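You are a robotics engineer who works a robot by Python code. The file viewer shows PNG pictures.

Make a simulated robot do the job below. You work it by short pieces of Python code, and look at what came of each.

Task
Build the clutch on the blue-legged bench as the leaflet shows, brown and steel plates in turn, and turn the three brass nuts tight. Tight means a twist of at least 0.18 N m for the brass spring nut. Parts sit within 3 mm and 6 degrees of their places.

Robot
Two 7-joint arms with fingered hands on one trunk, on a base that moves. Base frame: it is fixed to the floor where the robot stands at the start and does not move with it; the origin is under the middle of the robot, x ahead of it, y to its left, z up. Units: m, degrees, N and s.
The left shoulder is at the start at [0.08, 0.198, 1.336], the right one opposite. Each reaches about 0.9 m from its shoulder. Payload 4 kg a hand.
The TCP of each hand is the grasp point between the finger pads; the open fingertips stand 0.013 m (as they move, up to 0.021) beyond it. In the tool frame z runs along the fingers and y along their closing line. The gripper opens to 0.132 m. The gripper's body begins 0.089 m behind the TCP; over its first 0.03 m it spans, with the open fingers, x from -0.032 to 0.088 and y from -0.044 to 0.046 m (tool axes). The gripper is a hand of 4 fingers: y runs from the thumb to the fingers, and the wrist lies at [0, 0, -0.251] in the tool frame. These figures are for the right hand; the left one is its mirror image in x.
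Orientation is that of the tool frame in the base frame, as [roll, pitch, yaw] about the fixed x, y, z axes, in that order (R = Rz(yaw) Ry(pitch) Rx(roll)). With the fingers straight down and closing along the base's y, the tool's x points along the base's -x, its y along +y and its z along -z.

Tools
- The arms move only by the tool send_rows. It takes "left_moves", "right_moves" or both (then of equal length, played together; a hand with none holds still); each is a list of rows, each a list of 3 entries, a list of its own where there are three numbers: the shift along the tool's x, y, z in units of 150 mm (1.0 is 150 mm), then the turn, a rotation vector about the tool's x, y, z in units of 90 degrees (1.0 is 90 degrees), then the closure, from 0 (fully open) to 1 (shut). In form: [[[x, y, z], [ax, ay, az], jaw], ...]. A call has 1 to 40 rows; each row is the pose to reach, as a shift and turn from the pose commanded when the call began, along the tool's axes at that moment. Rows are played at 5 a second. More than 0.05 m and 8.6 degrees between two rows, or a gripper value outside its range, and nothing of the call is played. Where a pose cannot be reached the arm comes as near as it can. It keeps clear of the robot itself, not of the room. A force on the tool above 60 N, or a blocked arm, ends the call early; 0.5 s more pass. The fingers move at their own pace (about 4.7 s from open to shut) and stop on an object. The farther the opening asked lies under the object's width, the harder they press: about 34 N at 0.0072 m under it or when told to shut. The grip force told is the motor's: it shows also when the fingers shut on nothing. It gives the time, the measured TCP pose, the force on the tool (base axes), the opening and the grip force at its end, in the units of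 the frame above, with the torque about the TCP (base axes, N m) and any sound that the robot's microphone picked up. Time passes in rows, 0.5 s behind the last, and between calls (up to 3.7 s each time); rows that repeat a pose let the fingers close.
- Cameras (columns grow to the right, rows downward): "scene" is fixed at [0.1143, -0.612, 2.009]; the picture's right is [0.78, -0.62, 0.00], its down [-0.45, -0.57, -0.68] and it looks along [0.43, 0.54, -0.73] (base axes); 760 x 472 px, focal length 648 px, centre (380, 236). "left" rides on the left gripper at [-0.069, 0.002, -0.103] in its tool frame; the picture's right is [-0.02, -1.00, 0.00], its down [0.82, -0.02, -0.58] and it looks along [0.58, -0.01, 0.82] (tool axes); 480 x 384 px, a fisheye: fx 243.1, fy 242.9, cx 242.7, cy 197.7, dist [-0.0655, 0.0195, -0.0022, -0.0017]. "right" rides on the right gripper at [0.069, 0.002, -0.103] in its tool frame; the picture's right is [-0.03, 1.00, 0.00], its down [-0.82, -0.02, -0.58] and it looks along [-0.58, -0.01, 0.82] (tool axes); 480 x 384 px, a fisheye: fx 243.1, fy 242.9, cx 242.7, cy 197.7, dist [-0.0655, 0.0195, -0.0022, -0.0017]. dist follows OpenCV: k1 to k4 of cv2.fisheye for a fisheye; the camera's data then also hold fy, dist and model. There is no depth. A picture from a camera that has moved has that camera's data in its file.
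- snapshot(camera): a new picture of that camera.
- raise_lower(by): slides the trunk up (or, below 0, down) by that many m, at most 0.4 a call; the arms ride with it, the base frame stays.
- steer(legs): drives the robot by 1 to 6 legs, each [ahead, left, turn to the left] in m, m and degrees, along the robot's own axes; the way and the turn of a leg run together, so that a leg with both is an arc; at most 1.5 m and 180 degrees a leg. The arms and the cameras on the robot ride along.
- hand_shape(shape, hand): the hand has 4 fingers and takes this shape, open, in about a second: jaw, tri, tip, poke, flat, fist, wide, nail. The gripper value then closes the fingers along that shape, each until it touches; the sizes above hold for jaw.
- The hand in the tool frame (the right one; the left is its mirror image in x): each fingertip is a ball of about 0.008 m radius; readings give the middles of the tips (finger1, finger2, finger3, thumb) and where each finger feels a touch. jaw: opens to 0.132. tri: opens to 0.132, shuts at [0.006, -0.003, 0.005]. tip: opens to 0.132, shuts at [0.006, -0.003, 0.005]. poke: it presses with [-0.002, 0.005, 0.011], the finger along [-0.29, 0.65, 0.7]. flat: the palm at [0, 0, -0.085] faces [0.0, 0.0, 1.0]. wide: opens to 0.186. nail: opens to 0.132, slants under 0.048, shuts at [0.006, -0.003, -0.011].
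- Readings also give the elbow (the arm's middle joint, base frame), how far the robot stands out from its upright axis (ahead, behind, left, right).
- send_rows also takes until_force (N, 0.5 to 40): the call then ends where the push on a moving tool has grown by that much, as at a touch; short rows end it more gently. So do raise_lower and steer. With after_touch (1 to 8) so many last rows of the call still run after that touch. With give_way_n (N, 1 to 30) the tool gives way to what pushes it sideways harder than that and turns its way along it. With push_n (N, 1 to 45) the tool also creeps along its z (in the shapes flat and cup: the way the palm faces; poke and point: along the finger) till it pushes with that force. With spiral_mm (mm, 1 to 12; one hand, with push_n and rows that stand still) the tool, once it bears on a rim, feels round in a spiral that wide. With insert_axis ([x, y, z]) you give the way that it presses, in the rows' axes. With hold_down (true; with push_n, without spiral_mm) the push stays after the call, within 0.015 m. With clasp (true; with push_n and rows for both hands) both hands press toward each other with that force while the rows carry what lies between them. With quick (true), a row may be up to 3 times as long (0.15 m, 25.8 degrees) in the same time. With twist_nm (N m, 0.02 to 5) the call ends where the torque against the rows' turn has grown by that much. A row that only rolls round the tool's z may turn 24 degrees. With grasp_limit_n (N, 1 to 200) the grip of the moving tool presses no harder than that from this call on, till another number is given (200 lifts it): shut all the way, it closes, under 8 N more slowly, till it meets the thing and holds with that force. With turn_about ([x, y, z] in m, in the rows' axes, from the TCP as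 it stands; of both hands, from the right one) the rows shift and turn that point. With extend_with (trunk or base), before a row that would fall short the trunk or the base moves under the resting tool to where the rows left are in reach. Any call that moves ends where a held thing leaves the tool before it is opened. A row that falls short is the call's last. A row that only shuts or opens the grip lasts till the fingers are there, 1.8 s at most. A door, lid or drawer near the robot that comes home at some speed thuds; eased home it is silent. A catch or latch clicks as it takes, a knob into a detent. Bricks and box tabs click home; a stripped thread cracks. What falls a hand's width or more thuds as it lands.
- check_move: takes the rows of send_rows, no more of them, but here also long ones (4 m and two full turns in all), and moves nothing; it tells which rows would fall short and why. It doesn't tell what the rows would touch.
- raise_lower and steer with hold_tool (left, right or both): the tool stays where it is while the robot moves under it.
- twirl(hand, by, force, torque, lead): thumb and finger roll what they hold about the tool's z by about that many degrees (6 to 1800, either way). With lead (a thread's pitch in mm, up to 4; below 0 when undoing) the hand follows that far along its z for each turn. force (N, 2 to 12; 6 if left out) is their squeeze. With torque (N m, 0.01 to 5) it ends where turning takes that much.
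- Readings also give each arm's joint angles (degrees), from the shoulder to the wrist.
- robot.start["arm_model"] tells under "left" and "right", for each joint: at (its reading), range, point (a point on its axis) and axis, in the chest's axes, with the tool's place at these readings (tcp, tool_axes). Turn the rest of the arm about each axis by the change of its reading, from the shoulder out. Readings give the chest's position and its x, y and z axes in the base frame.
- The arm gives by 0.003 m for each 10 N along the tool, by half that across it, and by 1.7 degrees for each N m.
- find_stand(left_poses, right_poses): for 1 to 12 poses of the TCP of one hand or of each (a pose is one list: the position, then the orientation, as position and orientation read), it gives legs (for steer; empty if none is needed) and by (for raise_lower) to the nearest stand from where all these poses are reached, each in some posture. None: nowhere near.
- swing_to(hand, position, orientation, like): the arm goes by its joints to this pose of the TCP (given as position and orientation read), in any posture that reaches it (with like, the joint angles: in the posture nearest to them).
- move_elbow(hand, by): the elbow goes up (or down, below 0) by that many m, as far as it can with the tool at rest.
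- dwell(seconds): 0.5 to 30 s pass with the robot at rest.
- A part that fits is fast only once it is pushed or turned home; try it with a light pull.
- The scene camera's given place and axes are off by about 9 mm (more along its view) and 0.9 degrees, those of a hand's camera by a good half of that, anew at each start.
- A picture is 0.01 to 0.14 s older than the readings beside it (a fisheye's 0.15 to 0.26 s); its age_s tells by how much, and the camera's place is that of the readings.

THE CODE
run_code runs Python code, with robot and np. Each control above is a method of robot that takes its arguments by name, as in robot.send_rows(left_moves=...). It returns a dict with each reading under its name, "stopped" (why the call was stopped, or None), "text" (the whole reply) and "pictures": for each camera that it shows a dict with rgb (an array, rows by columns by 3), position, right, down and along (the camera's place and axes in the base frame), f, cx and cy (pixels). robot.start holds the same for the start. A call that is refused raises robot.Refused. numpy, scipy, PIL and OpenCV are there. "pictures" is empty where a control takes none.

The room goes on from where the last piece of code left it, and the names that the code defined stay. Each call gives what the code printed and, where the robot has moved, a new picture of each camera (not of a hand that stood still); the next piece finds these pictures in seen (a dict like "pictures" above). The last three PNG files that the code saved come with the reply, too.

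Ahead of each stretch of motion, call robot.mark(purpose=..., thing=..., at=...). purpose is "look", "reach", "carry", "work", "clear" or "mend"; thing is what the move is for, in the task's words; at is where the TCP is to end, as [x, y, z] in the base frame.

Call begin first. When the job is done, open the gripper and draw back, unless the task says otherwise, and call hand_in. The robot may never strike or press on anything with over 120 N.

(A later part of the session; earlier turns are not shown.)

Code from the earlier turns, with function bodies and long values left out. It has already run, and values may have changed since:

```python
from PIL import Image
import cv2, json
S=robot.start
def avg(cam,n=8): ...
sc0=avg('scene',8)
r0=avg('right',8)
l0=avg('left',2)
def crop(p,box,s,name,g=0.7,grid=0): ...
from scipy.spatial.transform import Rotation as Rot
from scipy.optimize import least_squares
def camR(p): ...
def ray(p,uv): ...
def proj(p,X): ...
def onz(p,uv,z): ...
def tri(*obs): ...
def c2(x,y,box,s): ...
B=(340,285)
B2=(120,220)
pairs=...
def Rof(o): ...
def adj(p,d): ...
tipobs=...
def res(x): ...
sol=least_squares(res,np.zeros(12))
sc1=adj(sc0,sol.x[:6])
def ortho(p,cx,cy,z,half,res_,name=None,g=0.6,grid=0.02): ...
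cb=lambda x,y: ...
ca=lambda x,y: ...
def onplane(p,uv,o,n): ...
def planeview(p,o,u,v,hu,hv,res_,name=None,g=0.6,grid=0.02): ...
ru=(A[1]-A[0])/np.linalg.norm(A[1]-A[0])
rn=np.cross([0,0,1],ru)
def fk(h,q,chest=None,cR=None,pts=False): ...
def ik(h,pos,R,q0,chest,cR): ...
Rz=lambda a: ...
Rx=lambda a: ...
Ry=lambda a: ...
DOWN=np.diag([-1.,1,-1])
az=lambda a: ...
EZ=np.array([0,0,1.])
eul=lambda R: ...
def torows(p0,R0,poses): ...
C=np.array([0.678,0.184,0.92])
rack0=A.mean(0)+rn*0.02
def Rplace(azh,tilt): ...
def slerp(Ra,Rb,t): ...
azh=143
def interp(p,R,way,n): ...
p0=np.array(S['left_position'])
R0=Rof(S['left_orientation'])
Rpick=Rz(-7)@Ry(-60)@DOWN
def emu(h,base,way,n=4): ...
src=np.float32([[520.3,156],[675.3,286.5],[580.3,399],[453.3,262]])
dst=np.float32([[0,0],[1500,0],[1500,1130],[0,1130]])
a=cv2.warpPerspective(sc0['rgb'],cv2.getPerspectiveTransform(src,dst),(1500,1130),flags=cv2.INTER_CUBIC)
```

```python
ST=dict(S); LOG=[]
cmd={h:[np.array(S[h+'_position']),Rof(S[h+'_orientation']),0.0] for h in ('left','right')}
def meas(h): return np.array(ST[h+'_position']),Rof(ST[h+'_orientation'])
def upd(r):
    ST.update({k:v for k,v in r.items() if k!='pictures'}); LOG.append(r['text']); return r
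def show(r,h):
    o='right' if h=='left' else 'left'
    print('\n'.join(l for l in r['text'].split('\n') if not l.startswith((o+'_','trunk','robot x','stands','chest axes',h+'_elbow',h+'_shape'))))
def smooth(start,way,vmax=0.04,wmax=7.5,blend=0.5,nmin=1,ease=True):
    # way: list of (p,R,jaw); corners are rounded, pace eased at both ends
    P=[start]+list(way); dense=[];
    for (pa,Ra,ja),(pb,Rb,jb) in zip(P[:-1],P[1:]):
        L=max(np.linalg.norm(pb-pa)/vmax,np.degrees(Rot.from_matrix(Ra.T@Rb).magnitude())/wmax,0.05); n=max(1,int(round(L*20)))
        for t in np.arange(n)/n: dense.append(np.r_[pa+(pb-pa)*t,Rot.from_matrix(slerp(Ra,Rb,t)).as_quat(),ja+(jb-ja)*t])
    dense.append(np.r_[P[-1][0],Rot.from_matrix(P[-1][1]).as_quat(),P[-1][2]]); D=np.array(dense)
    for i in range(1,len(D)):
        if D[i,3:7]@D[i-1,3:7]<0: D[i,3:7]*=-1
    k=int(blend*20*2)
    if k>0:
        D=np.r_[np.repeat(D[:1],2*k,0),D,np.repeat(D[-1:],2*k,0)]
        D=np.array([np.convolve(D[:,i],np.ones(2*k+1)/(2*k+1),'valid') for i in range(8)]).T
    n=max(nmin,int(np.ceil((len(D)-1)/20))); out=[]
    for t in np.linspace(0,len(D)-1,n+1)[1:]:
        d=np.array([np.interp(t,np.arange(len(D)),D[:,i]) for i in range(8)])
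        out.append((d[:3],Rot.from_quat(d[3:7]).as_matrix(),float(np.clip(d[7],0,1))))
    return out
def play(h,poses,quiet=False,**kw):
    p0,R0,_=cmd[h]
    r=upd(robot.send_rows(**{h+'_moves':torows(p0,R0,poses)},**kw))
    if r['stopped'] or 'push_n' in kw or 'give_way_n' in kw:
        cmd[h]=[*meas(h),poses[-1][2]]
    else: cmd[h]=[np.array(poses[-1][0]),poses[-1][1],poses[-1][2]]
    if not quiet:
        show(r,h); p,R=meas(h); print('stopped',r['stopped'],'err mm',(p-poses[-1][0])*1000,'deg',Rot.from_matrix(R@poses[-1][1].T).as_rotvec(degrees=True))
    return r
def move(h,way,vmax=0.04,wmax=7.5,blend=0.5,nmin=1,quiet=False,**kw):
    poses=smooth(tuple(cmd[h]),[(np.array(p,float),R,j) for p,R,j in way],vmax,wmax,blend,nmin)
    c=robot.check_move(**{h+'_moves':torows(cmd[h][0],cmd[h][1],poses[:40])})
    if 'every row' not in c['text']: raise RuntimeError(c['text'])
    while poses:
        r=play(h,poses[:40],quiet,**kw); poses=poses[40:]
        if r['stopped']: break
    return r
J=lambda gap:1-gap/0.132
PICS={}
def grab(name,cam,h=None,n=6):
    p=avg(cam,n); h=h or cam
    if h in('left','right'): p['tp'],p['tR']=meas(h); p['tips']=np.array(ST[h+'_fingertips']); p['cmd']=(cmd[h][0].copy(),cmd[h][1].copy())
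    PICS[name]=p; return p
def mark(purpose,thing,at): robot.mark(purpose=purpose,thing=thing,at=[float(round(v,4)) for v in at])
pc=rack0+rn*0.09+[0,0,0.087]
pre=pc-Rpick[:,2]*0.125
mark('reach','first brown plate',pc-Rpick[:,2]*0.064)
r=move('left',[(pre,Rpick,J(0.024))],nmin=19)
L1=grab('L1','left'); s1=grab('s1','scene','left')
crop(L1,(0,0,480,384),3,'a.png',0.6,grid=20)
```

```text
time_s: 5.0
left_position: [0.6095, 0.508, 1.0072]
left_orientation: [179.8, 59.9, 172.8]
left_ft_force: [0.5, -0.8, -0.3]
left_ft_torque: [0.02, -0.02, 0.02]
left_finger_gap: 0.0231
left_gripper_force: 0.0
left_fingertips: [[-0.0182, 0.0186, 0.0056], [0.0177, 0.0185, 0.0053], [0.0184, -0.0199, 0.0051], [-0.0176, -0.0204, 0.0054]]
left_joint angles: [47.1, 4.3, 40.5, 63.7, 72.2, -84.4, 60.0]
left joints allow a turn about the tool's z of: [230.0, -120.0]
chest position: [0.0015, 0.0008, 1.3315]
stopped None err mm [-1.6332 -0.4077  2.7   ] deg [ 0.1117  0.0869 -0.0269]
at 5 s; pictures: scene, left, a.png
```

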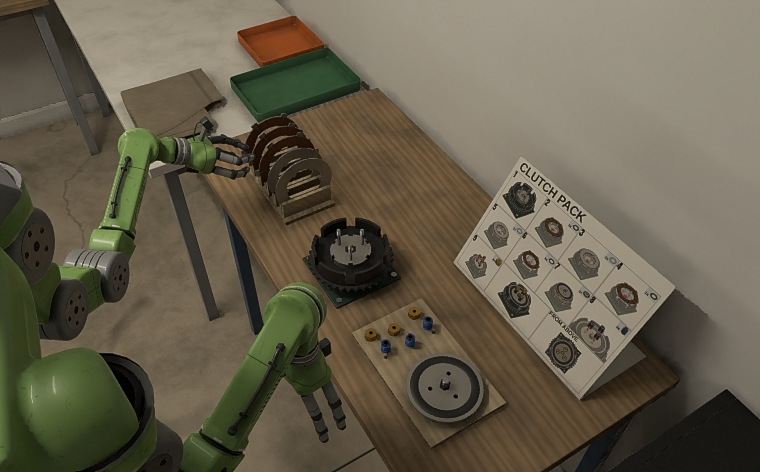

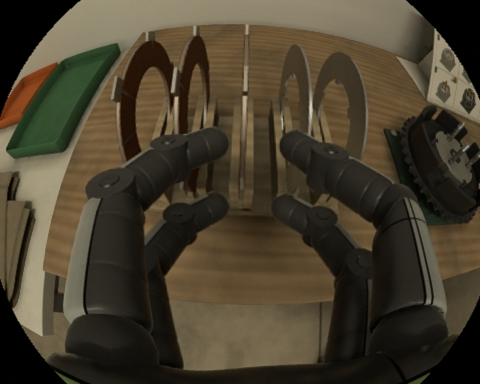

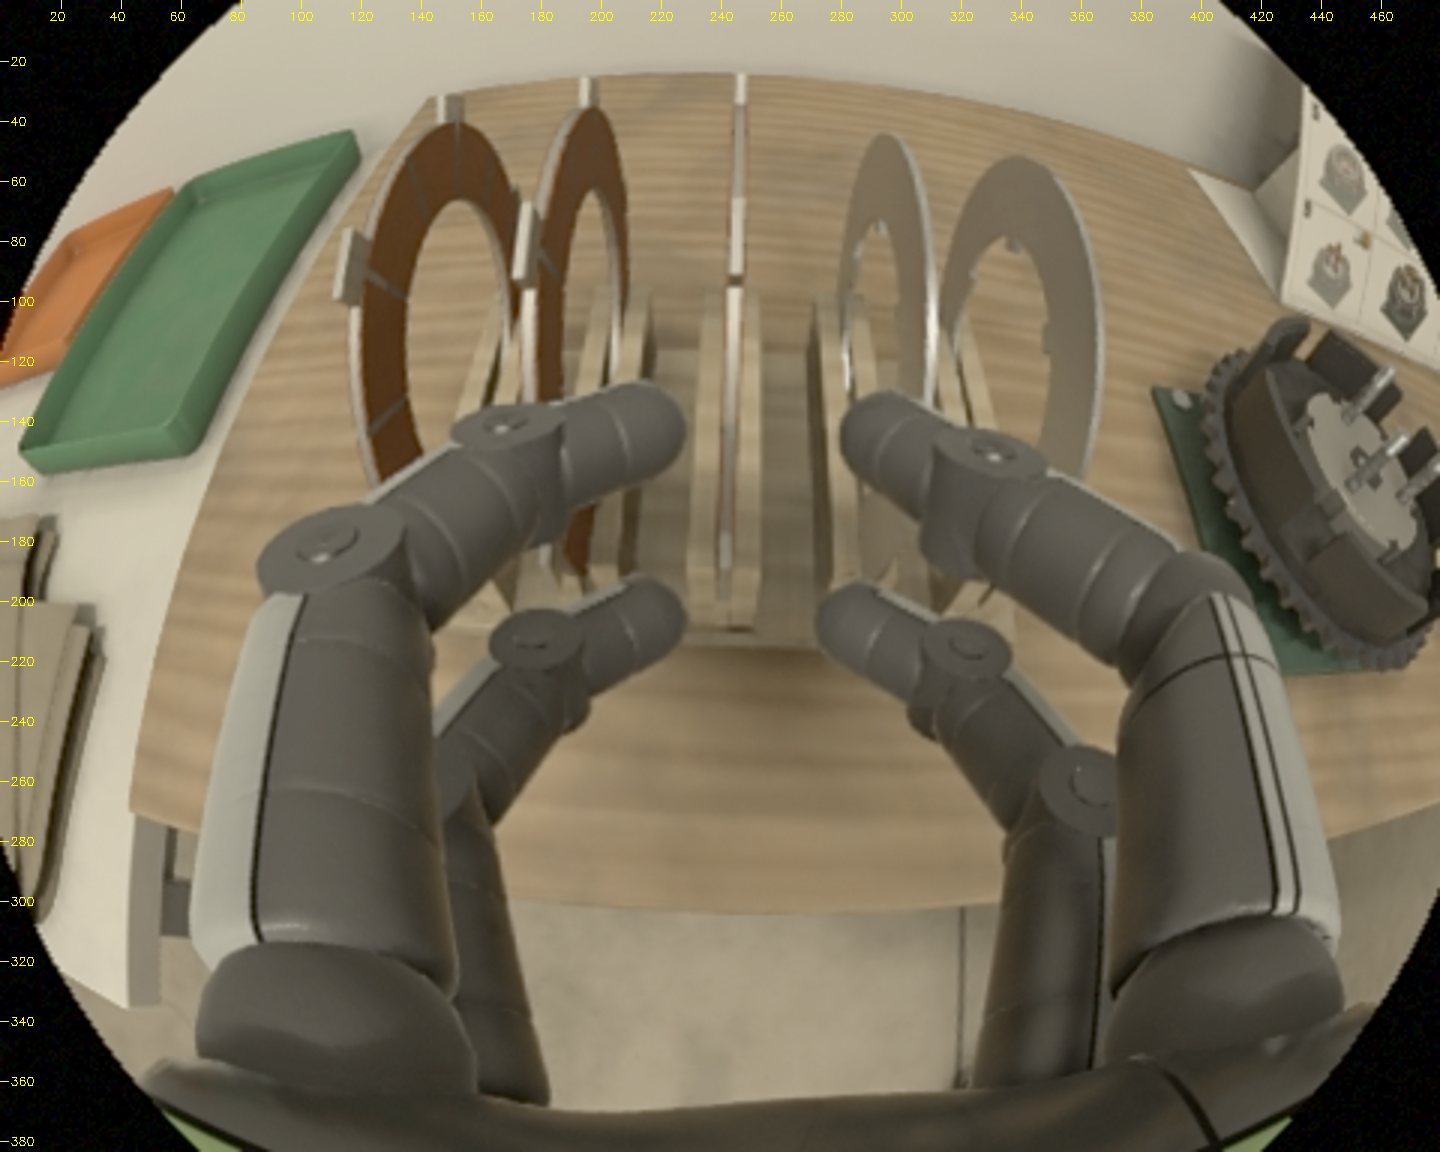

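```python
from scipy.ndimage import map_coordinates, gaussian_filter1d
def edge_search(p,uv,nrm,rng=3.,sign=0,chan=None):
    img=p['f32']; ts=np.arange(-rng-1.5,rng+1.51,0.125)
    X=uv[:,0,None]+nrm[:,0,None]*ts; Y=uv[:,1,None]+nrm[:,1,None]*ts
    pr=np.stack([map_coordinates(img[...,c],[Y,X],order=1,mode='nearest') for c in range(3)],-1)
    g=gaussian_filter1d(pr,5,axis=1,order=1)*8
    if chan is not None: m=(g@np.array(chan))*(sign or 1)
    elif sign: m=g.mean(-1)*sign
    else: m=np.linalg.norm(g,axis=-1)/1.73
    m=np.where(np.abs(ts)<=rng,m,-1e9); i=m.argmax(1); t=ts[i]; s=m.max(1); s=np.where(np.abs(t)>rng-0.2,0,s)
    return uv+nrm*t[:,None],s
def draw(p,box,s,name,curves=(),pts=(),g=0.6,grid=0):
    crop(p,box,s,name,g,grid); a=np.array(Image.open(name)); cols=[(0,255,0),(255,0,0),(0,200,255),(255,255,0),(255,0,255)]
    T=lambda uv:(np.atleast_2d(uv)-box[:2]+.5)*s
    for i,c in enumerate(curves): cv2.polylines(a,[np.int32(T(c)*16-8)],False,cols[0],1,cv2.LINE_AA,4)
    for i,c in enumerate(pts):
        for q in T(c): cv2.circle(a,(int(q[0]),int(q[1])),2,cols[(i+1)%5],-1)
    Image.fromarray(a).save(name); return a
def ball_edges(p,c,r,a0,a1):
    an=np.radians(np.linspace(a0,a1,25)); n=np.c_[np.cos(an),np.sin(an)]
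    e,s=edge_search(p,np.array(c)+r*n,n,2.5,sign=1); return e[s>3]
E=[ball_edges(L1,(212.8,141.8),15.5,-110,50),ball_edges(L1,(214.8,203.8),13,-110,40),ball_edges(L1,(284.8,206.8),13,140,290),ball_edges(L1,(294.8,145.2),15.5,130,290)]
tips=L1['tips']@L1['tR'].T+L1['tp']; print(proj(L1,tips))
for e in E:
    d=ray(L1,e)
    s=least_squares(lambda x:np.arccos(d@ray(L1,x[:2])[0])-x[2],np.r_[e.mean(0),0.06],loss='soft_l1',f_scale=0.001,x_scale=[1,1,0.004]); print(s.x,0.008/np.sin(s.x[2]),np.std(s.fun)*243)
print(np.linalg.norm(tips-L1['position'],axis=1))
print((L1['position']-L1['tp'])@L1['tR'],L1['tR'].T@camR(L1))
print((l0['position']-S['left_position'])@Rof(S['left_orientation']),Rof(S['left_orientation']).T@camR(l0))
_=draw(L1,(100,10,380,240),5,'a.png',pts=E,grid=20)
crop(L1,(375,90,480,235),9,'b.png',0.5,grid=10)
crop(s1,(180,100,345,230),8,'c.png',0.6,grid=10)
```

```text
[[205.0661 154.0878]
 [208.9139 211.6389]
 [275.8786 214.0213]
 [283.829  157.0722]]
[211.4072 143.7456   0.0678] 0.11810042292529031 0.3482256202104346
[214.2566 206.5048   0.0575] 0.13916787421106114 0.27837879004753885
[284.6414 207.7062   0.0561] 0.14264957219399557 0.36948841621451195
[294.987  146.1481   0.0663] 0.12067544534917454 0.23450780343806038
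[0.1206 0.1392 0.14   0.1214]
[-0.0686  0.0013 -0.1026] [[-0.0235  0.8168  0.5764]
 [-0.9997 -0.019  -0.0138]
 [-0.0003 -0.5766  0.817 ]]
[-0.0702  0.0011 -0.1027] [[-0.0248  0.8159  0.5776]
 [-0.9997 -0.0209 -0.0134]
 [ 0.0011 -0.5778  0.8162]]
at 5 s; pictures: a.png, b.png, c.png
```

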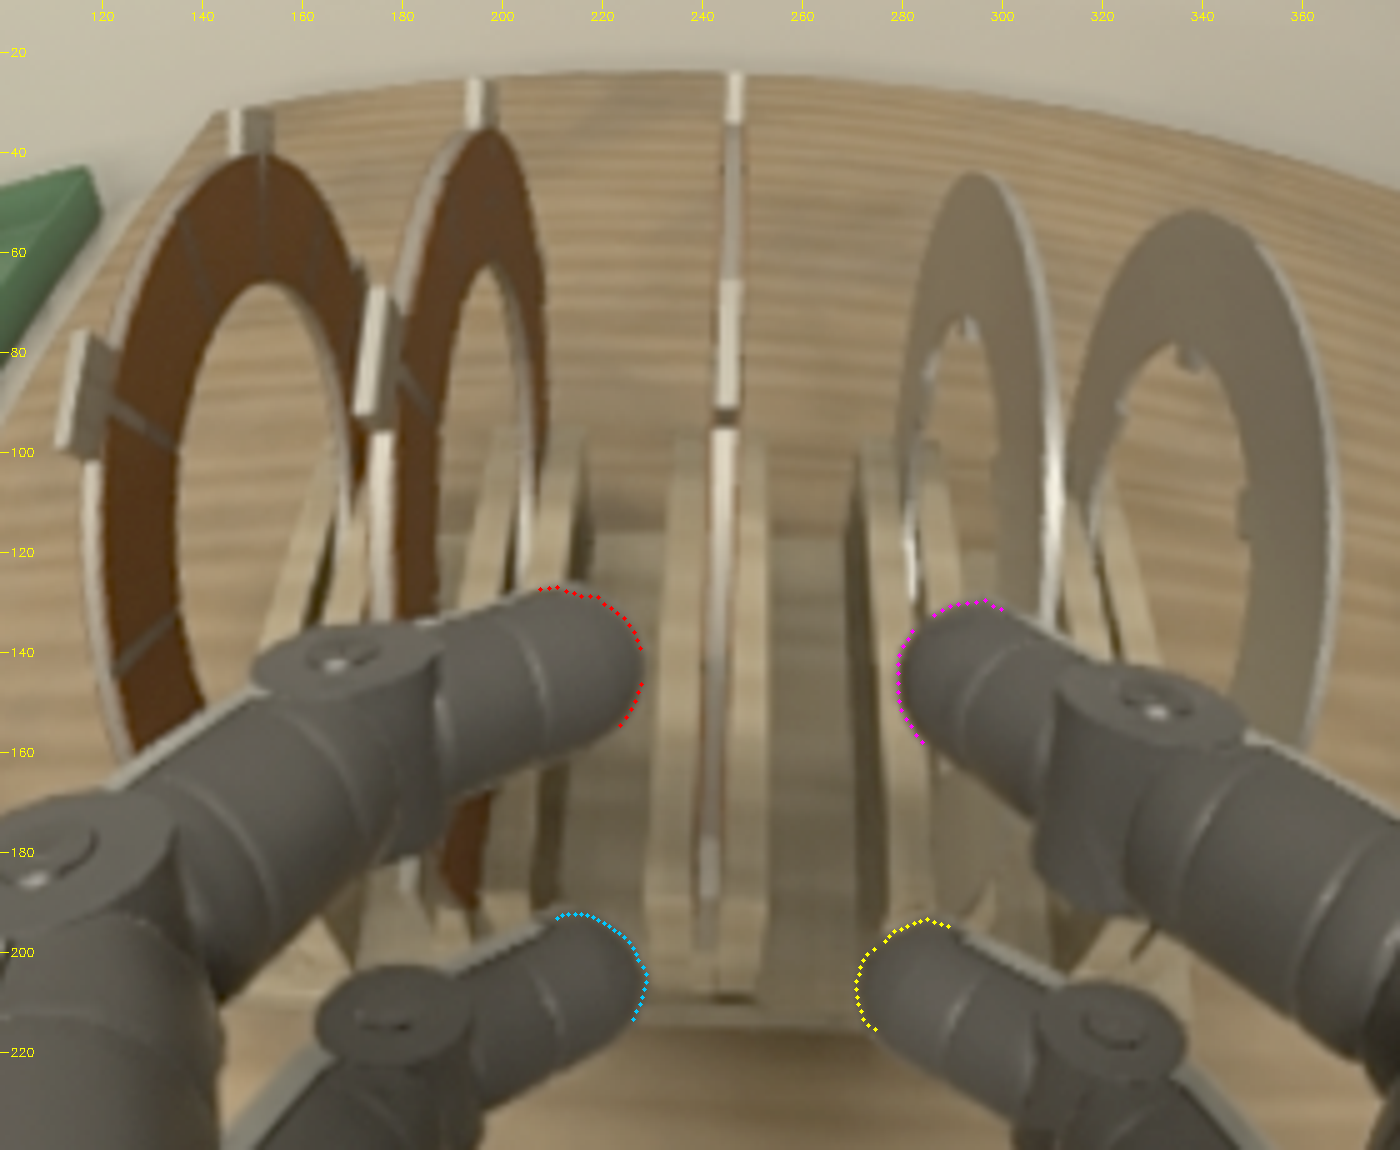

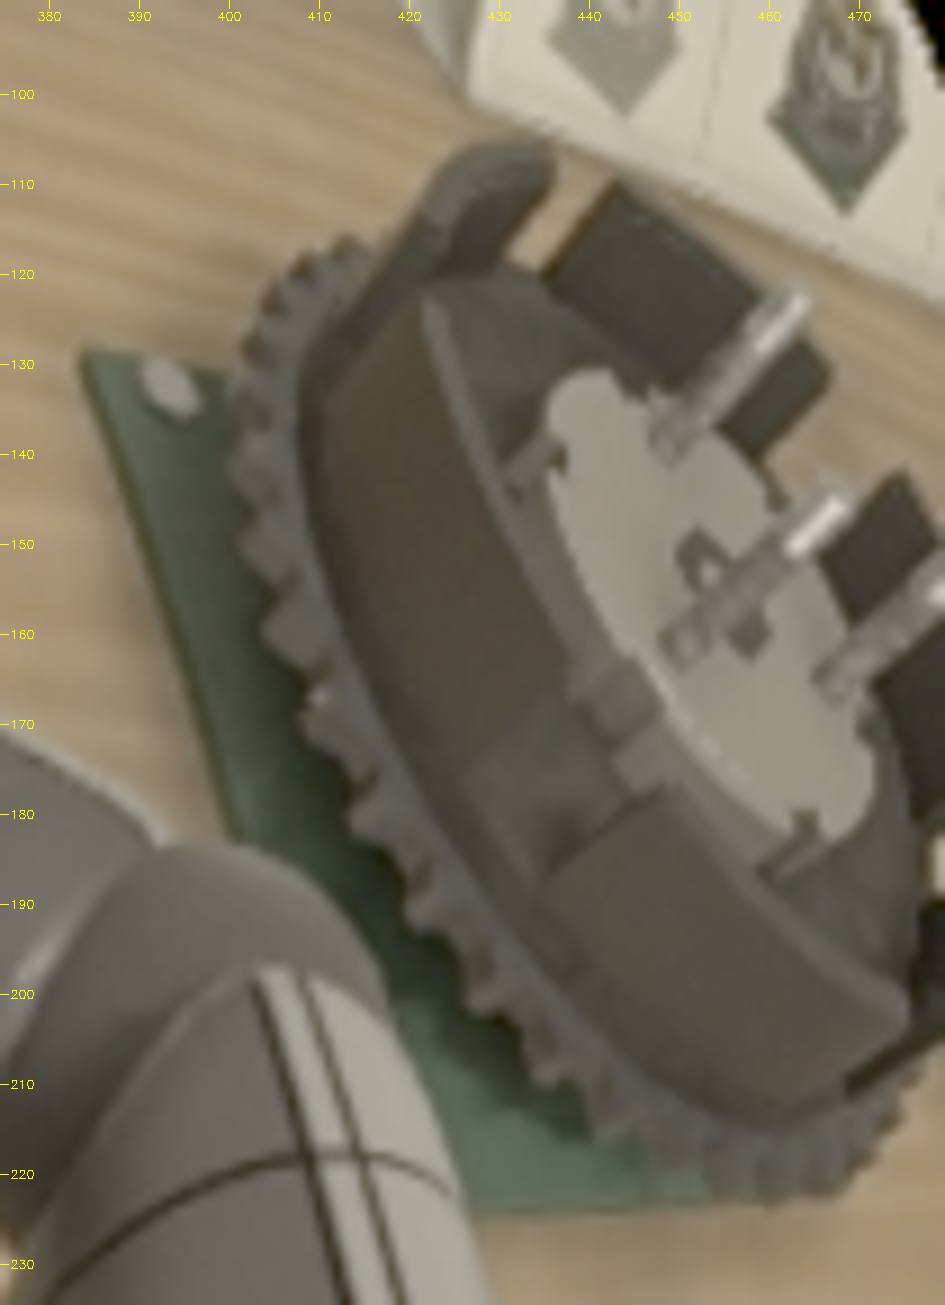

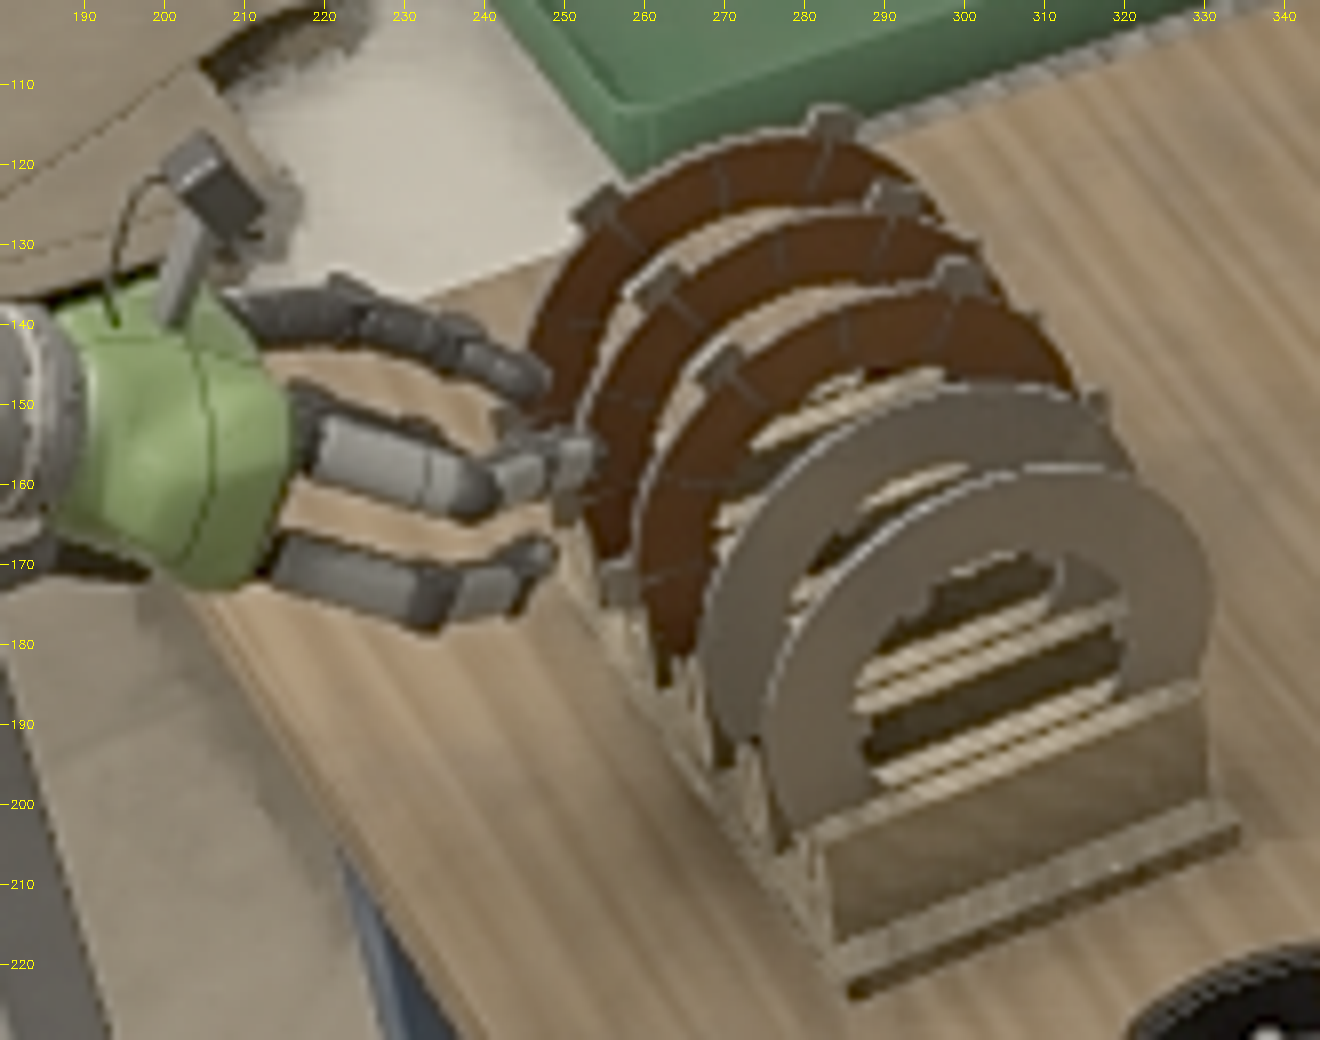

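```python
def orth(M):
    u,s,vt=np.linalg.svd(M); return u@vt
NOM={'left':(np.array([-0.069,0.0017,-0.103]),orth(L1['tR'].T@camR(L1)+Rof(S['left_orientation']).T@camR(l0))),
     'right':(np.array([0.069,0.002,-0.103]),orth(Rof(S['right_orientation']).T@camR(r0)))}
for h,p in (('left',l0),('right',r0)):
    p['tp']=np.array(S[h+'_position']);p['tR']=Rof(S[h+'_orientation']);p['tips']=np.array(S[h+'_fingertips'])
l0['h']='left';r0['h']='right';L1['h']='left'
CAL={'scene':sol.x[:6].copy(),'left':np.zeros(6),'right':np.zeros(6)}
def cam(p,cal=None,tool=False,dp=None):
    cal=cal or CAL
    if p.get('model')!='fisheye': return adj(p,cal['scene'])
    h=p['h']; t,R=NOM[h]; q=dict(p)
    tp,tR=(np.zeros(3),np.eye(3)) if tool else (p['tp'],p['tR'])
    if dp is not None: tp=tp+dp[:3]; tR=Rot.from_rotvec(dp[3:]).as_matrix()@tR
    q['position']=tp+tR@t; q['right'],q['down'],q['along']=(tR@R).T
    return adj(q,cal[h])
def fitball(p,c,r,a0,a1):
    for it in range(2):
        e=ball_edges(p,c,r,a0,a1); d=ray(p,e)
        s=least_squares(lambda x:np.arccos(d@ray(p,x[:2])[0])-x[2],np.r_[c,0.06],loss='soft_l1',f_scale=0.001,x_scale=[1,1,0.004]); c=s.x[:2]; r=s.x[2]*243
    return e
El=[fitball(l0,(110,146),13,-150,30),fitball(l0,(124,203),12,-150,20),fitball(l0,(371,209),12,170,330),fitball(l0,(388,155),13,150,330)]
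Er=[fitball(r0,(378,161),13,150,320),fitball(r0,(364,214),11,170,320),fitball(r0,(130,218),11,-150,20),fitball(r0,(113,165),13,-150,-50)]
a=draw(l0,(80,120,420,240),4,'a.png',pts=El); b=draw(r0,(80,120,420,240),4,'a.png',pts=Er); Image.fromarray(np.r_[a,b]).save('a.png')
BALLS=[(L1,E),(l0,El),(r0,Er)]
def symtips(T):
    T=T.copy(); T[:,0]=np.sign(T[:,0])*0.018; T[:2,1]=T[:2,1].mean(); T[2:,1]=T[2:,1].mean(); T[:,2]=T[:,2].mean(); return T
Bl=(375,90); cl=lambda x,y:c2(x,y,Bl,9); Bs=(180,100); cs=lambda x,y:c2(x,y,Bs,8); c5=lambda x,y:c2(x,y,(100,10),5)
PTS={k:[(sc0,c2(*a,B,6)),(r0,c2(*b,B2,4))] for k,(a,b) in pairs.items()}
PTS['studA']=[(sc0,cb(669,197)),(L1,cl(797,297))]
PTS['studB']=[(sc0,cb(436,195)),(L1,cl(840,497))]
PTS['studAb']=[(sc0,cb(674,340)),(L1,cl(668,440))]
PTS['studBb']=[(sc0,cb(441,343)),(L1,cl(678,650))]
PTS['studCb']=[(sc0,cb(556,492)),(L1,cl(833,685))]
PTS['leaf']=[(sc0,(453.3,262)),(L1,cl(466,95)),(r0,c2(750,443,B2,4))]
PTS['tab4a']=[(sc0,ca(170,178)),(L1,c5(75,390))]
PTS['tab3a']=[(sc0,ca(232,268)),(L1,c5(372,350))]
PTS['tab2a']=[(sc0,ca(307,357)),(L1,c5(729,343))]
PTS['tray']=[(sc0,ca(207,85)),(L1,(5.8,149))]
t1=symtips(L1['tips'])@L1['tR'].T+L1['tp']
print(proj(sc1,t1))
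tipobs2=tipobs+[(t1[0],cs(527,377)),(t1[3],cs(577,450)),(t1[2],cs(533,556))]
def bundle(x0=None):
    def unpack(x): return {'scene':x[:6],'left':x[6:12],'right':x[12:18]}
    def res(x,verbose=False):
        cal=unpack(x); out=[]; s=cam(sc0,cal); cache={}
        for X,uv in tipobs2:
            out+=list((proj(s,X)[0]-uv)/0.7)
            if verbose: print('tip',proj(s,X)[0]-uv)
        for p,Es in BALLS:
            c=cam(p,cal,True)
            for T,e in zip(symtips(p['tips']),Es):
                if len(e)==0: continue
                v=T-c['position']; dd=np.linalg.norm(np.cross(ray(c,e),v),axis=1)-x[18]; out+=list(dd/0.0002/np.sqrt(25/3))
                if verbose: print('ball',dd.mean()*1e3,dd.std()*1e3)
        for k,ob in PTS.items():
            o=[(cache.setdefault(id(p),cam(p,cal)),uv) for p,uv in ob]; X,_=tri(*o); e=np.concatenate([proj(c,X)[0]-uv for c,uv in o]); out+=list(e/0.6)
            if verbose: print(k,X,e)
        out+=list(x[:3]/0.01)+list(x[3:6]/0.007)+list(x[6:9]/0.006)+list(x[9:12]/0.004)+list(x[12:15]/0.006)+list(x[15:18]/0.004)+[(x[18]-0.008)/0.0003]
        return np.array(out)
    s=least_squares(res,np.r_[CAL['scene'],CAL['left'],CAL['right'],0.008],loss='soft_l1',f_scale=2,x_scale=0.001); res(s.x,True); print(s.x); return unpack(s.x)
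def tri(*obs):
    w=np.ones(len(obs)); ds=[ray(p,uv)[0] for p,uv in obs]; Ms=[np.eye(3)-np.outer(d,d) for d in ds]
    for it in range(2):
        X=np.linalg.solve(sum(a*M for a,M in zip(w,Ms)),sum(a*M@p['position'] for a,M,(p,_) in zip(w,Ms,obs)))
        w=[(p['f']/np.linalg.norm(X-p['position']))**2 for p,_ in obs]
    return X,[round(float(np.linalg.norm(M@(X-p['position']))*1000),1) for M,(p,_) in zip(Ms,obs)]
CAL=bundle()
```

```text
[[244.3665 147.832 ]
 [239.2999 160.436 ]
 [245.8609 169.5287]
 [251.0717 156.8367]]
tip [-0.62   -0.6677]
tip [-0.2564 -0.8302]
tip [ 0.8636 -0.6989]
tip [ 0.5343 -0.4022]
tip [-0.3769  0.9194]
tip [0.0525 0.8519]
tip [0.2697 0.1734]
ball -0.2149237770323586 0.16652753658500435
ball -0.48785210051754596 0.1954321014678871
ball 0.03840355717306391 0.33798114151248915
ball -0.20470466443402321 0.18566341767735361
ball 0.39982585461659764 0.2558792990019799
ball 0.19528384149301678 0.2370151220837263
ball 0.21337505778567037 0.1704782641938232
ball -0.06859147797073178 0.24050576627103323
ball 0.1529436634021716 0.2689289525173032
ball -0.06869112338106713 0.3389128278132662
ball 0.004164941098716539 0.13459950018667977
ball -0.07948528683674608 0.12704800366773777
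nut1 [0.5955 0.0012 0.874 ] [0.0075 0.0133 0.01   0.0037]
nut2 [ 0.642  -0.019   0.8746] [0.0715 0.1414 0.1099 0.0471]
nut3 [ 0.7044 -0.0132  0.8746] [0.0067 0.012  0.0108 0.0043]
sp1 [ 0.5997 -0.0448  0.8854] [0.2328 0.5787 0.3804 0.1965]
sp2 [ 0.6477 -0.0651  0.888 ] [0.1669 0.4334 0.3078 0.1689]
sp3 [ 0.7066 -0.0552  0.8877] [0.1832 0.4039 0.3351 0.1662]
h1 [ 0.6044 -0.1762  0.8764] [0.009  0.2214 0.1145 0.1132]
h2 [ 0.6563 -0.1739  0.8771] [0.0151 0.121  0.0735 0.0643]
h3 [ 0.6326 -0.2201  0.8762] [0.0026 0.3566 0.194  0.2062]
tray1 [0.5702 0.0345 0.8585] [-0.0751 -0.1085 -0.0871 -0.0228]
tray2 [0.7474 0.0123 0.8603] [-0.0688 -0.1112 -0.1119 -0.0398]
tray3 [ 0.7103 -0.2857  0.8573] [0.0008 0.1264 0.0807 0.0888]
studA [0.711  0.1813 0.9655] [-0.1231  0.1822 -0.0287 -0.1778]
studB [0.6691 0.2125 0.967 ] [-0.2661  0.3298 -0.0381 -0.3087]
studAb [0.7117 0.1791 0.9215] [ 0.3324 -0.4371  0.0632  0.4496]
studBb [0.6694 0.2114 0.9209] [ 0.3269 -0.3596  0.0361  0.3598]
studCb [0.6629 0.1593 0.9209] [ 0.288  -0.3064  0.0326  0.3606]
leaf [0.8837 0.049  0.8524] [ 0.1673 -0.485   0.3208 -0.0445  0.0027 -0.6436]
tab4a [0.6896 0.5931 1.0178] [-0.0042 -0.0231  0.0044  0.0039]
tab3a [0.682  0.5479 1.0193] [ 0.0182 -0.3383  0.0448  0.0653]
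tab2a [0.6778 0.5035 1.0178] [-0.0081  0.0339 -0.0035 -0.0076]
tray [0.6446 0.6619 1.037 ] [-35.1308  -2.5306   7.0322  -8.104 ]
[-0.0057  0.0129 -0.0061 -0.0039 -0.0038 -0.0085 -0.0005 -0.0121 -0.007  -0.0022  0.0035  0.0086  0.0015  0.0033  0.0029 -0.0028 -0.0028  0.0005
  0.0078]
at 5 s; pictures: a.png
```

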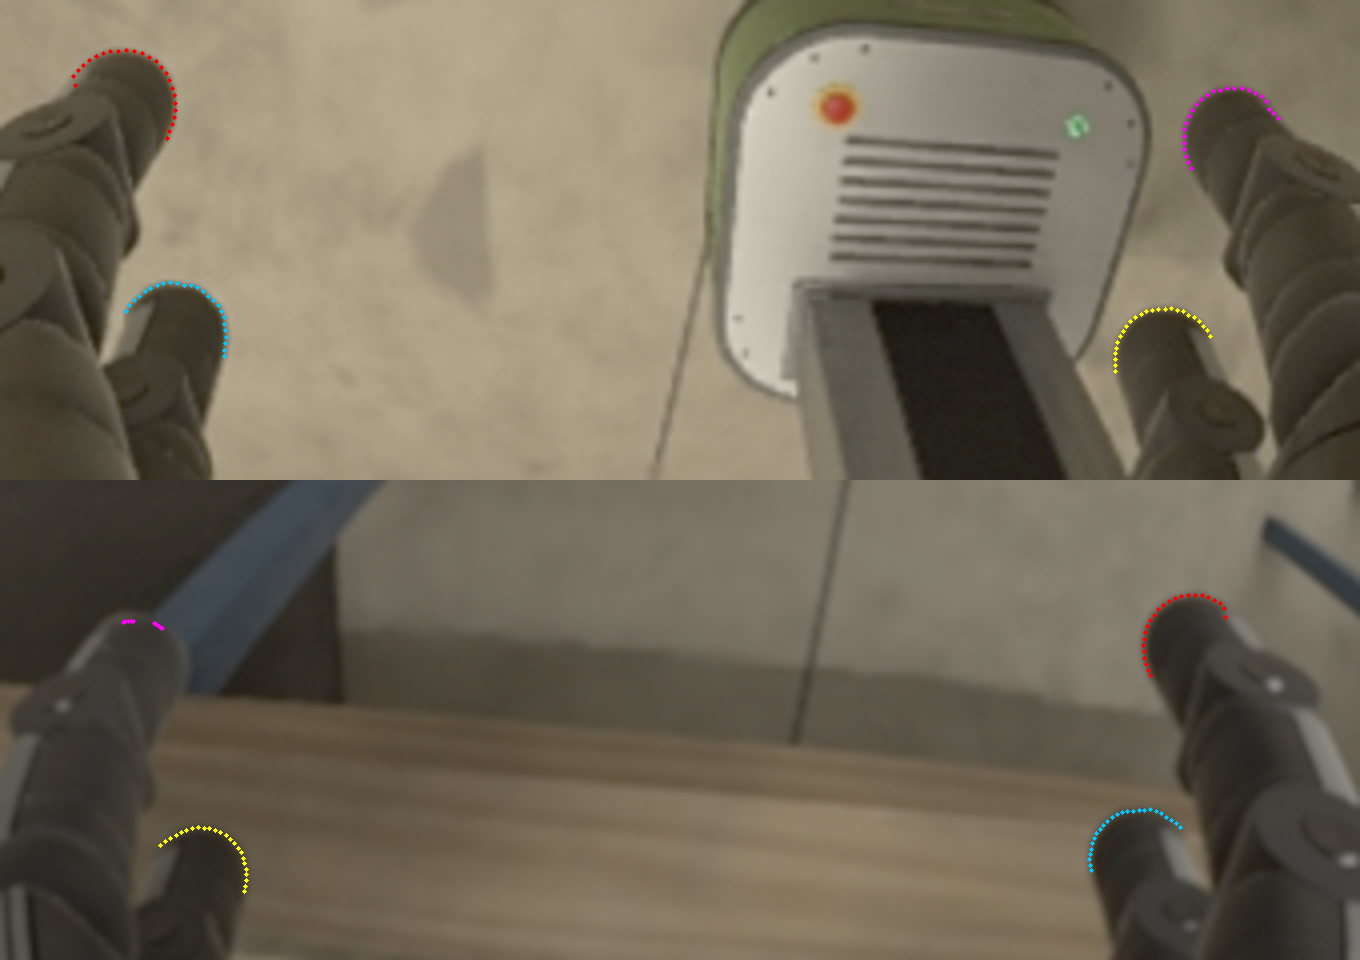

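```python
del PTS['tray']; Er[3]=Er[3][:0]
CAL=bundle()
# plate model: frame (c,R): R columns = in-plane e1, in-plane e2, normal
def circ(c,R,r,angs,h=0):
    a=np.radians(np.atleast_1d(angs)); return c+r*(np.cos(a)[:,None]*R[:,0]+np.sin(a)[:,None]*R[:,1])+h*R[:,2]
def arc_edges(p,c_,c,R,r,angs,h=0,rng=2.5,sign=0,chan=None,thr=2):
    angs=np.array(angs,float)
    uv=proj(c_,circ(c,R,r,angs,h)); t=proj(c_,circ(c,R,r,angs+.5,h))-uv; t/=np.linalg.norm(t,axis=1)[:,None]; n=np.c_[-t[:,1],t[:,0]]
    o=proj(c_,circ(c,R,r+.001,angs,h))-uv; n*=np.sign((o*n).sum(1))[:,None]
    e,s=edge_search(p,uv,n,rng,sign,chan); k=s>thr; return angs[k],e[k],n[k]
def arc_res(c_,c,R,r,h,ob):
    angs,e,n=ob
    return ((proj(c_,circ(c,R,r,angs,h))-e)*n).sum(1) if len(angs) else np.zeros(0)
cS=cam(sc0); cL=cam(L1)
t2=tri(*[(cam(p),uv) for p,uv in PTS['tab2a']])[0]; t4=tri(*[(cam(p),uv) for p,uv in PTS['tab4a']])[0]; print(t2,t4,np.degrees(np.arctan2(*(t4-t2)[:2])))
def rackf(x,k):
    u=az(x[3]); n=az(x[3]+90); return x[:3]+n*x[4]*(k-2),np.array([u,EZ,-n]).T
x=np.r_[t2-0.084*(az(-7.3)*np.cos(np.radians(120))+EZ*np.sin(np.radians(120))),-7.3,0.045,0.075,0.05,0.048]
ar=np.arange
spec=[(L1,4,5,0.002,ar(25,100,4)),(L1,4,6,0.002,ar(70,170,4)),(L1,4,5,-0.002,ar(80,108,4)),(L1,4,5,-0.002,ar(132,160,4)),
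(L1,0,5,-0.001,ar(20,70,4)),(L1,0,5,0.001,ar(80,160,4)),(L1,0,7,-0.001,np.r_[ar(72,108,4),ar(135,165,4)]),(L1,1,5,-0.001,ar(20,70,4)),
(sc0,4,5,-0.002,ar(70,110,4)),(sc0,4,5,0.002,ar(130,170,4)),(sc0,0,5,0.001,ar(-10,40,4)),(sc0,4,6,0.002,ar(110,150,4))]
for it in range(3):
    obs=[arc_edges(p,cam(p),*rackf(x,k),x[ri],an,h,rng=[3,2,1.5][it]) for p,k,ri,h,an in spec]
    f=lambda x:np.concatenate([arc_res(cam(p),*rackf(x,k),x[ri],h,ob) for (p,k,ri,h,an),ob in zip(spec,obs)])
    s=least_squares(f,x,loss='soft_l1',f_scale=0.4,x_scale=[.001]*3+[1]+[.001]*4); x=s.x; print(x,np.std(s.fun))
RK=x.copy()
def outline(c,R,kind,ro=0.075,phase=0,h=0):
    L=[circ(c,R,ro,ar(0,361,3),h),circ(c,R,0.05 if kind=='b' else 0.048,ar(0,361,3),h)]
    for a in ar(0,360,60)+phase:
        e=circ(0*c,R,1,a)[0]; t=circ(0*c,R,1,a+90)[0]
        r0_,r1_,w=(ro,0.084,0.0075) if kind=='b' else (0.048,0.043,0.004)
        L.append(np.array([c+e*r0_-t*w,c+e*r1_-t*w,c+e*r1_+t*w,c+e*r0_+t*w])+h*R[:,2])
    return L
OL=sum([outline(*rackf(RK,k),'s' if k<2 else 'b',RK[5]) for k in range(5)],[])
_=draw(L1,(100,10,380,240),5,'a.png',curves=[proj(cL,c) for c in OL],pts=[np.concatenate([o[1] for o in obs[:8]])])
_=draw(sc0,(235,105,345,230),9,'b.png',curves=[proj(cS,c) for c in OL],pts=[np.concatenate([o[1] for o in obs[8:]])])
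print('plate in tool',(RK[:3]-L1['tp'])@L1['tR'])
# finger joints (far pair, hinge face at x=+0.009; near pair at x=-0.027)
cT=cam(L1,tool=True)
print(onplane(cT,[(168,142),(108,181),(331,151)],[-0.027,0,0],np.array([1.,0,0])),onplane(cT,[(178,213),(322,215),(365,262)],[0.009,0,0],np.array([1.,0,0])))
```

```text
tip [-0.5863 -0.5135]
tip [-0.2448 -0.6064]
tip [ 0.4641 -0.5532]
tip [ 0.1504 -0.3039]
tip [-0.9487  0.9049]
tip [-0.4983  0.8249]
tip [-0.2497  0.185 ]
ball -0.2249991668013292 0.16837073278977135
ball -0.4904953309947094 0.19476431054257823
ball 0.04819097533918948 0.3467915081492922
ball -0.19456059422329197 0.1732697934992136
ball 0.39550684338950853 0.24648578002221522
ball 0.20773825530946263 0.23367180641963667
ball 0.20001294760871313 0.1804376056922434
ball -0.08556685122790025 0.236615038861927
ball 0.14019127643376555 0.2602939290937292
ball -0.06150970510024843 0.33820778645910876
ball -0.013891994394037198 0.15019205899142737
nut1 [0.5954 0.0012 0.8737] [0.0178 0.0315 0.0236 0.0088]
nut2 [ 0.6418 -0.0191  0.8743] [0.0712 0.1408 0.1095 0.0473]
nut3 [ 0.7041 -0.0134  0.8743] [-0.006  -0.0109 -0.0098 -0.004 ]
sp1 [ 0.5995 -0.0449  0.8852] [0.2374 0.5903 0.3879 0.2018]
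sp2 [ 0.6474 -0.0652  0.8879] [0.1613 0.4185 0.2971 0.164 ]
sp3 [ 0.7062 -0.0553  0.8875] [0.1672 0.3682 0.3054 0.1523]
h1 [ 0.6039 -0.1762  0.8766] [0.0085 0.2043 0.1055 0.1047]
h2 [ 0.6556 -0.1739  0.8772] [0.0102 0.0814 0.0494 0.0434]
h3 [ 0.6319 -0.22    0.8764] [0.0026 0.3079 0.1673 0.1784]
tray1 [0.5703 0.0346 0.858 ] [-0.0533 -0.0772 -0.062  -0.0165]
tray2 [0.7471 0.0122 0.8599] [-0.0848 -0.137  -0.1379 -0.0494]
tray3 [ 0.7092 -0.2855  0.8575] [0.0003 0.0372 0.0237 0.0262]
studA [0.7111 0.1805 0.9655] [-0.0966  0.1439 -0.0228 -0.1408]
studB [0.6693 0.2117 0.9669] [-0.2839  0.354  -0.0412 -0.332 ]
studAb [0.7118 0.1785 0.9214] [ 0.356  -0.4711  0.0685  0.4852]
studBb [0.6696 0.2108 0.9208] [ 0.307  -0.3397  0.0344  0.3402]
studCb [0.6629 0.1587 0.9209] [ 0.2813 -0.301   0.0323  0.3545]
leaf [0.8833 0.0486 0.8523] [ 0.2004 -0.6399  0.3032  0.2409 -0.0737 -0.5112]
tab4a [0.6917 0.5942 1.0164] [-0.029  -0.1572  0.0301  0.027 ]
tab3a [0.6837 0.5483 1.0181] [ 0.0189 -0.3678  0.0493  0.072 ]
tab2a [0.6791 0.5033 1.0169] [-0.0175  0.0742 -0.0078 -0.0167]
[-0.0053  0.0123 -0.0036 -0.0026 -0.0027 -0.0059  0.0006 -0.0114 -0.0067 -0.0023  0.0037  0.0085  0.0025  0.0027  0.0025 -0.0027 -0.0026  0.0005
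  0.0078]
[0.6791 0.5033 1.0169] [0.6917 0.5942 1.0164] 7.923910051529757
[ 0.7216  0.4984  0.9441 -7.8663  0.0448  0.0748  0.0522  0.0456] 1.0931526240199776
[ 0.7214  0.4985  0.9426 -7.8441  0.0446  0.0755  0.0537  0.0461] 0.7741702394895497
[ 0.7214  0.4987  0.9415 -7.8702  0.0446  0.0759  0.0543  0.0468] 0.6314435010785167
plate in tool [0.0006 0.0043 0.13  ]
[[-0.027   0.033  -0.014 ]
 [-0.027   0.0447 -0.0431]
 [-0.027  -0.0291 -0.018 ]] [[ 0.009   0.0335 -0.0128]
 [ 0.009  -0.0346 -0.0116]
 [ 0.009  -0.047  -0.0423]]
at 5 s; pictures: a.png, b.png
```

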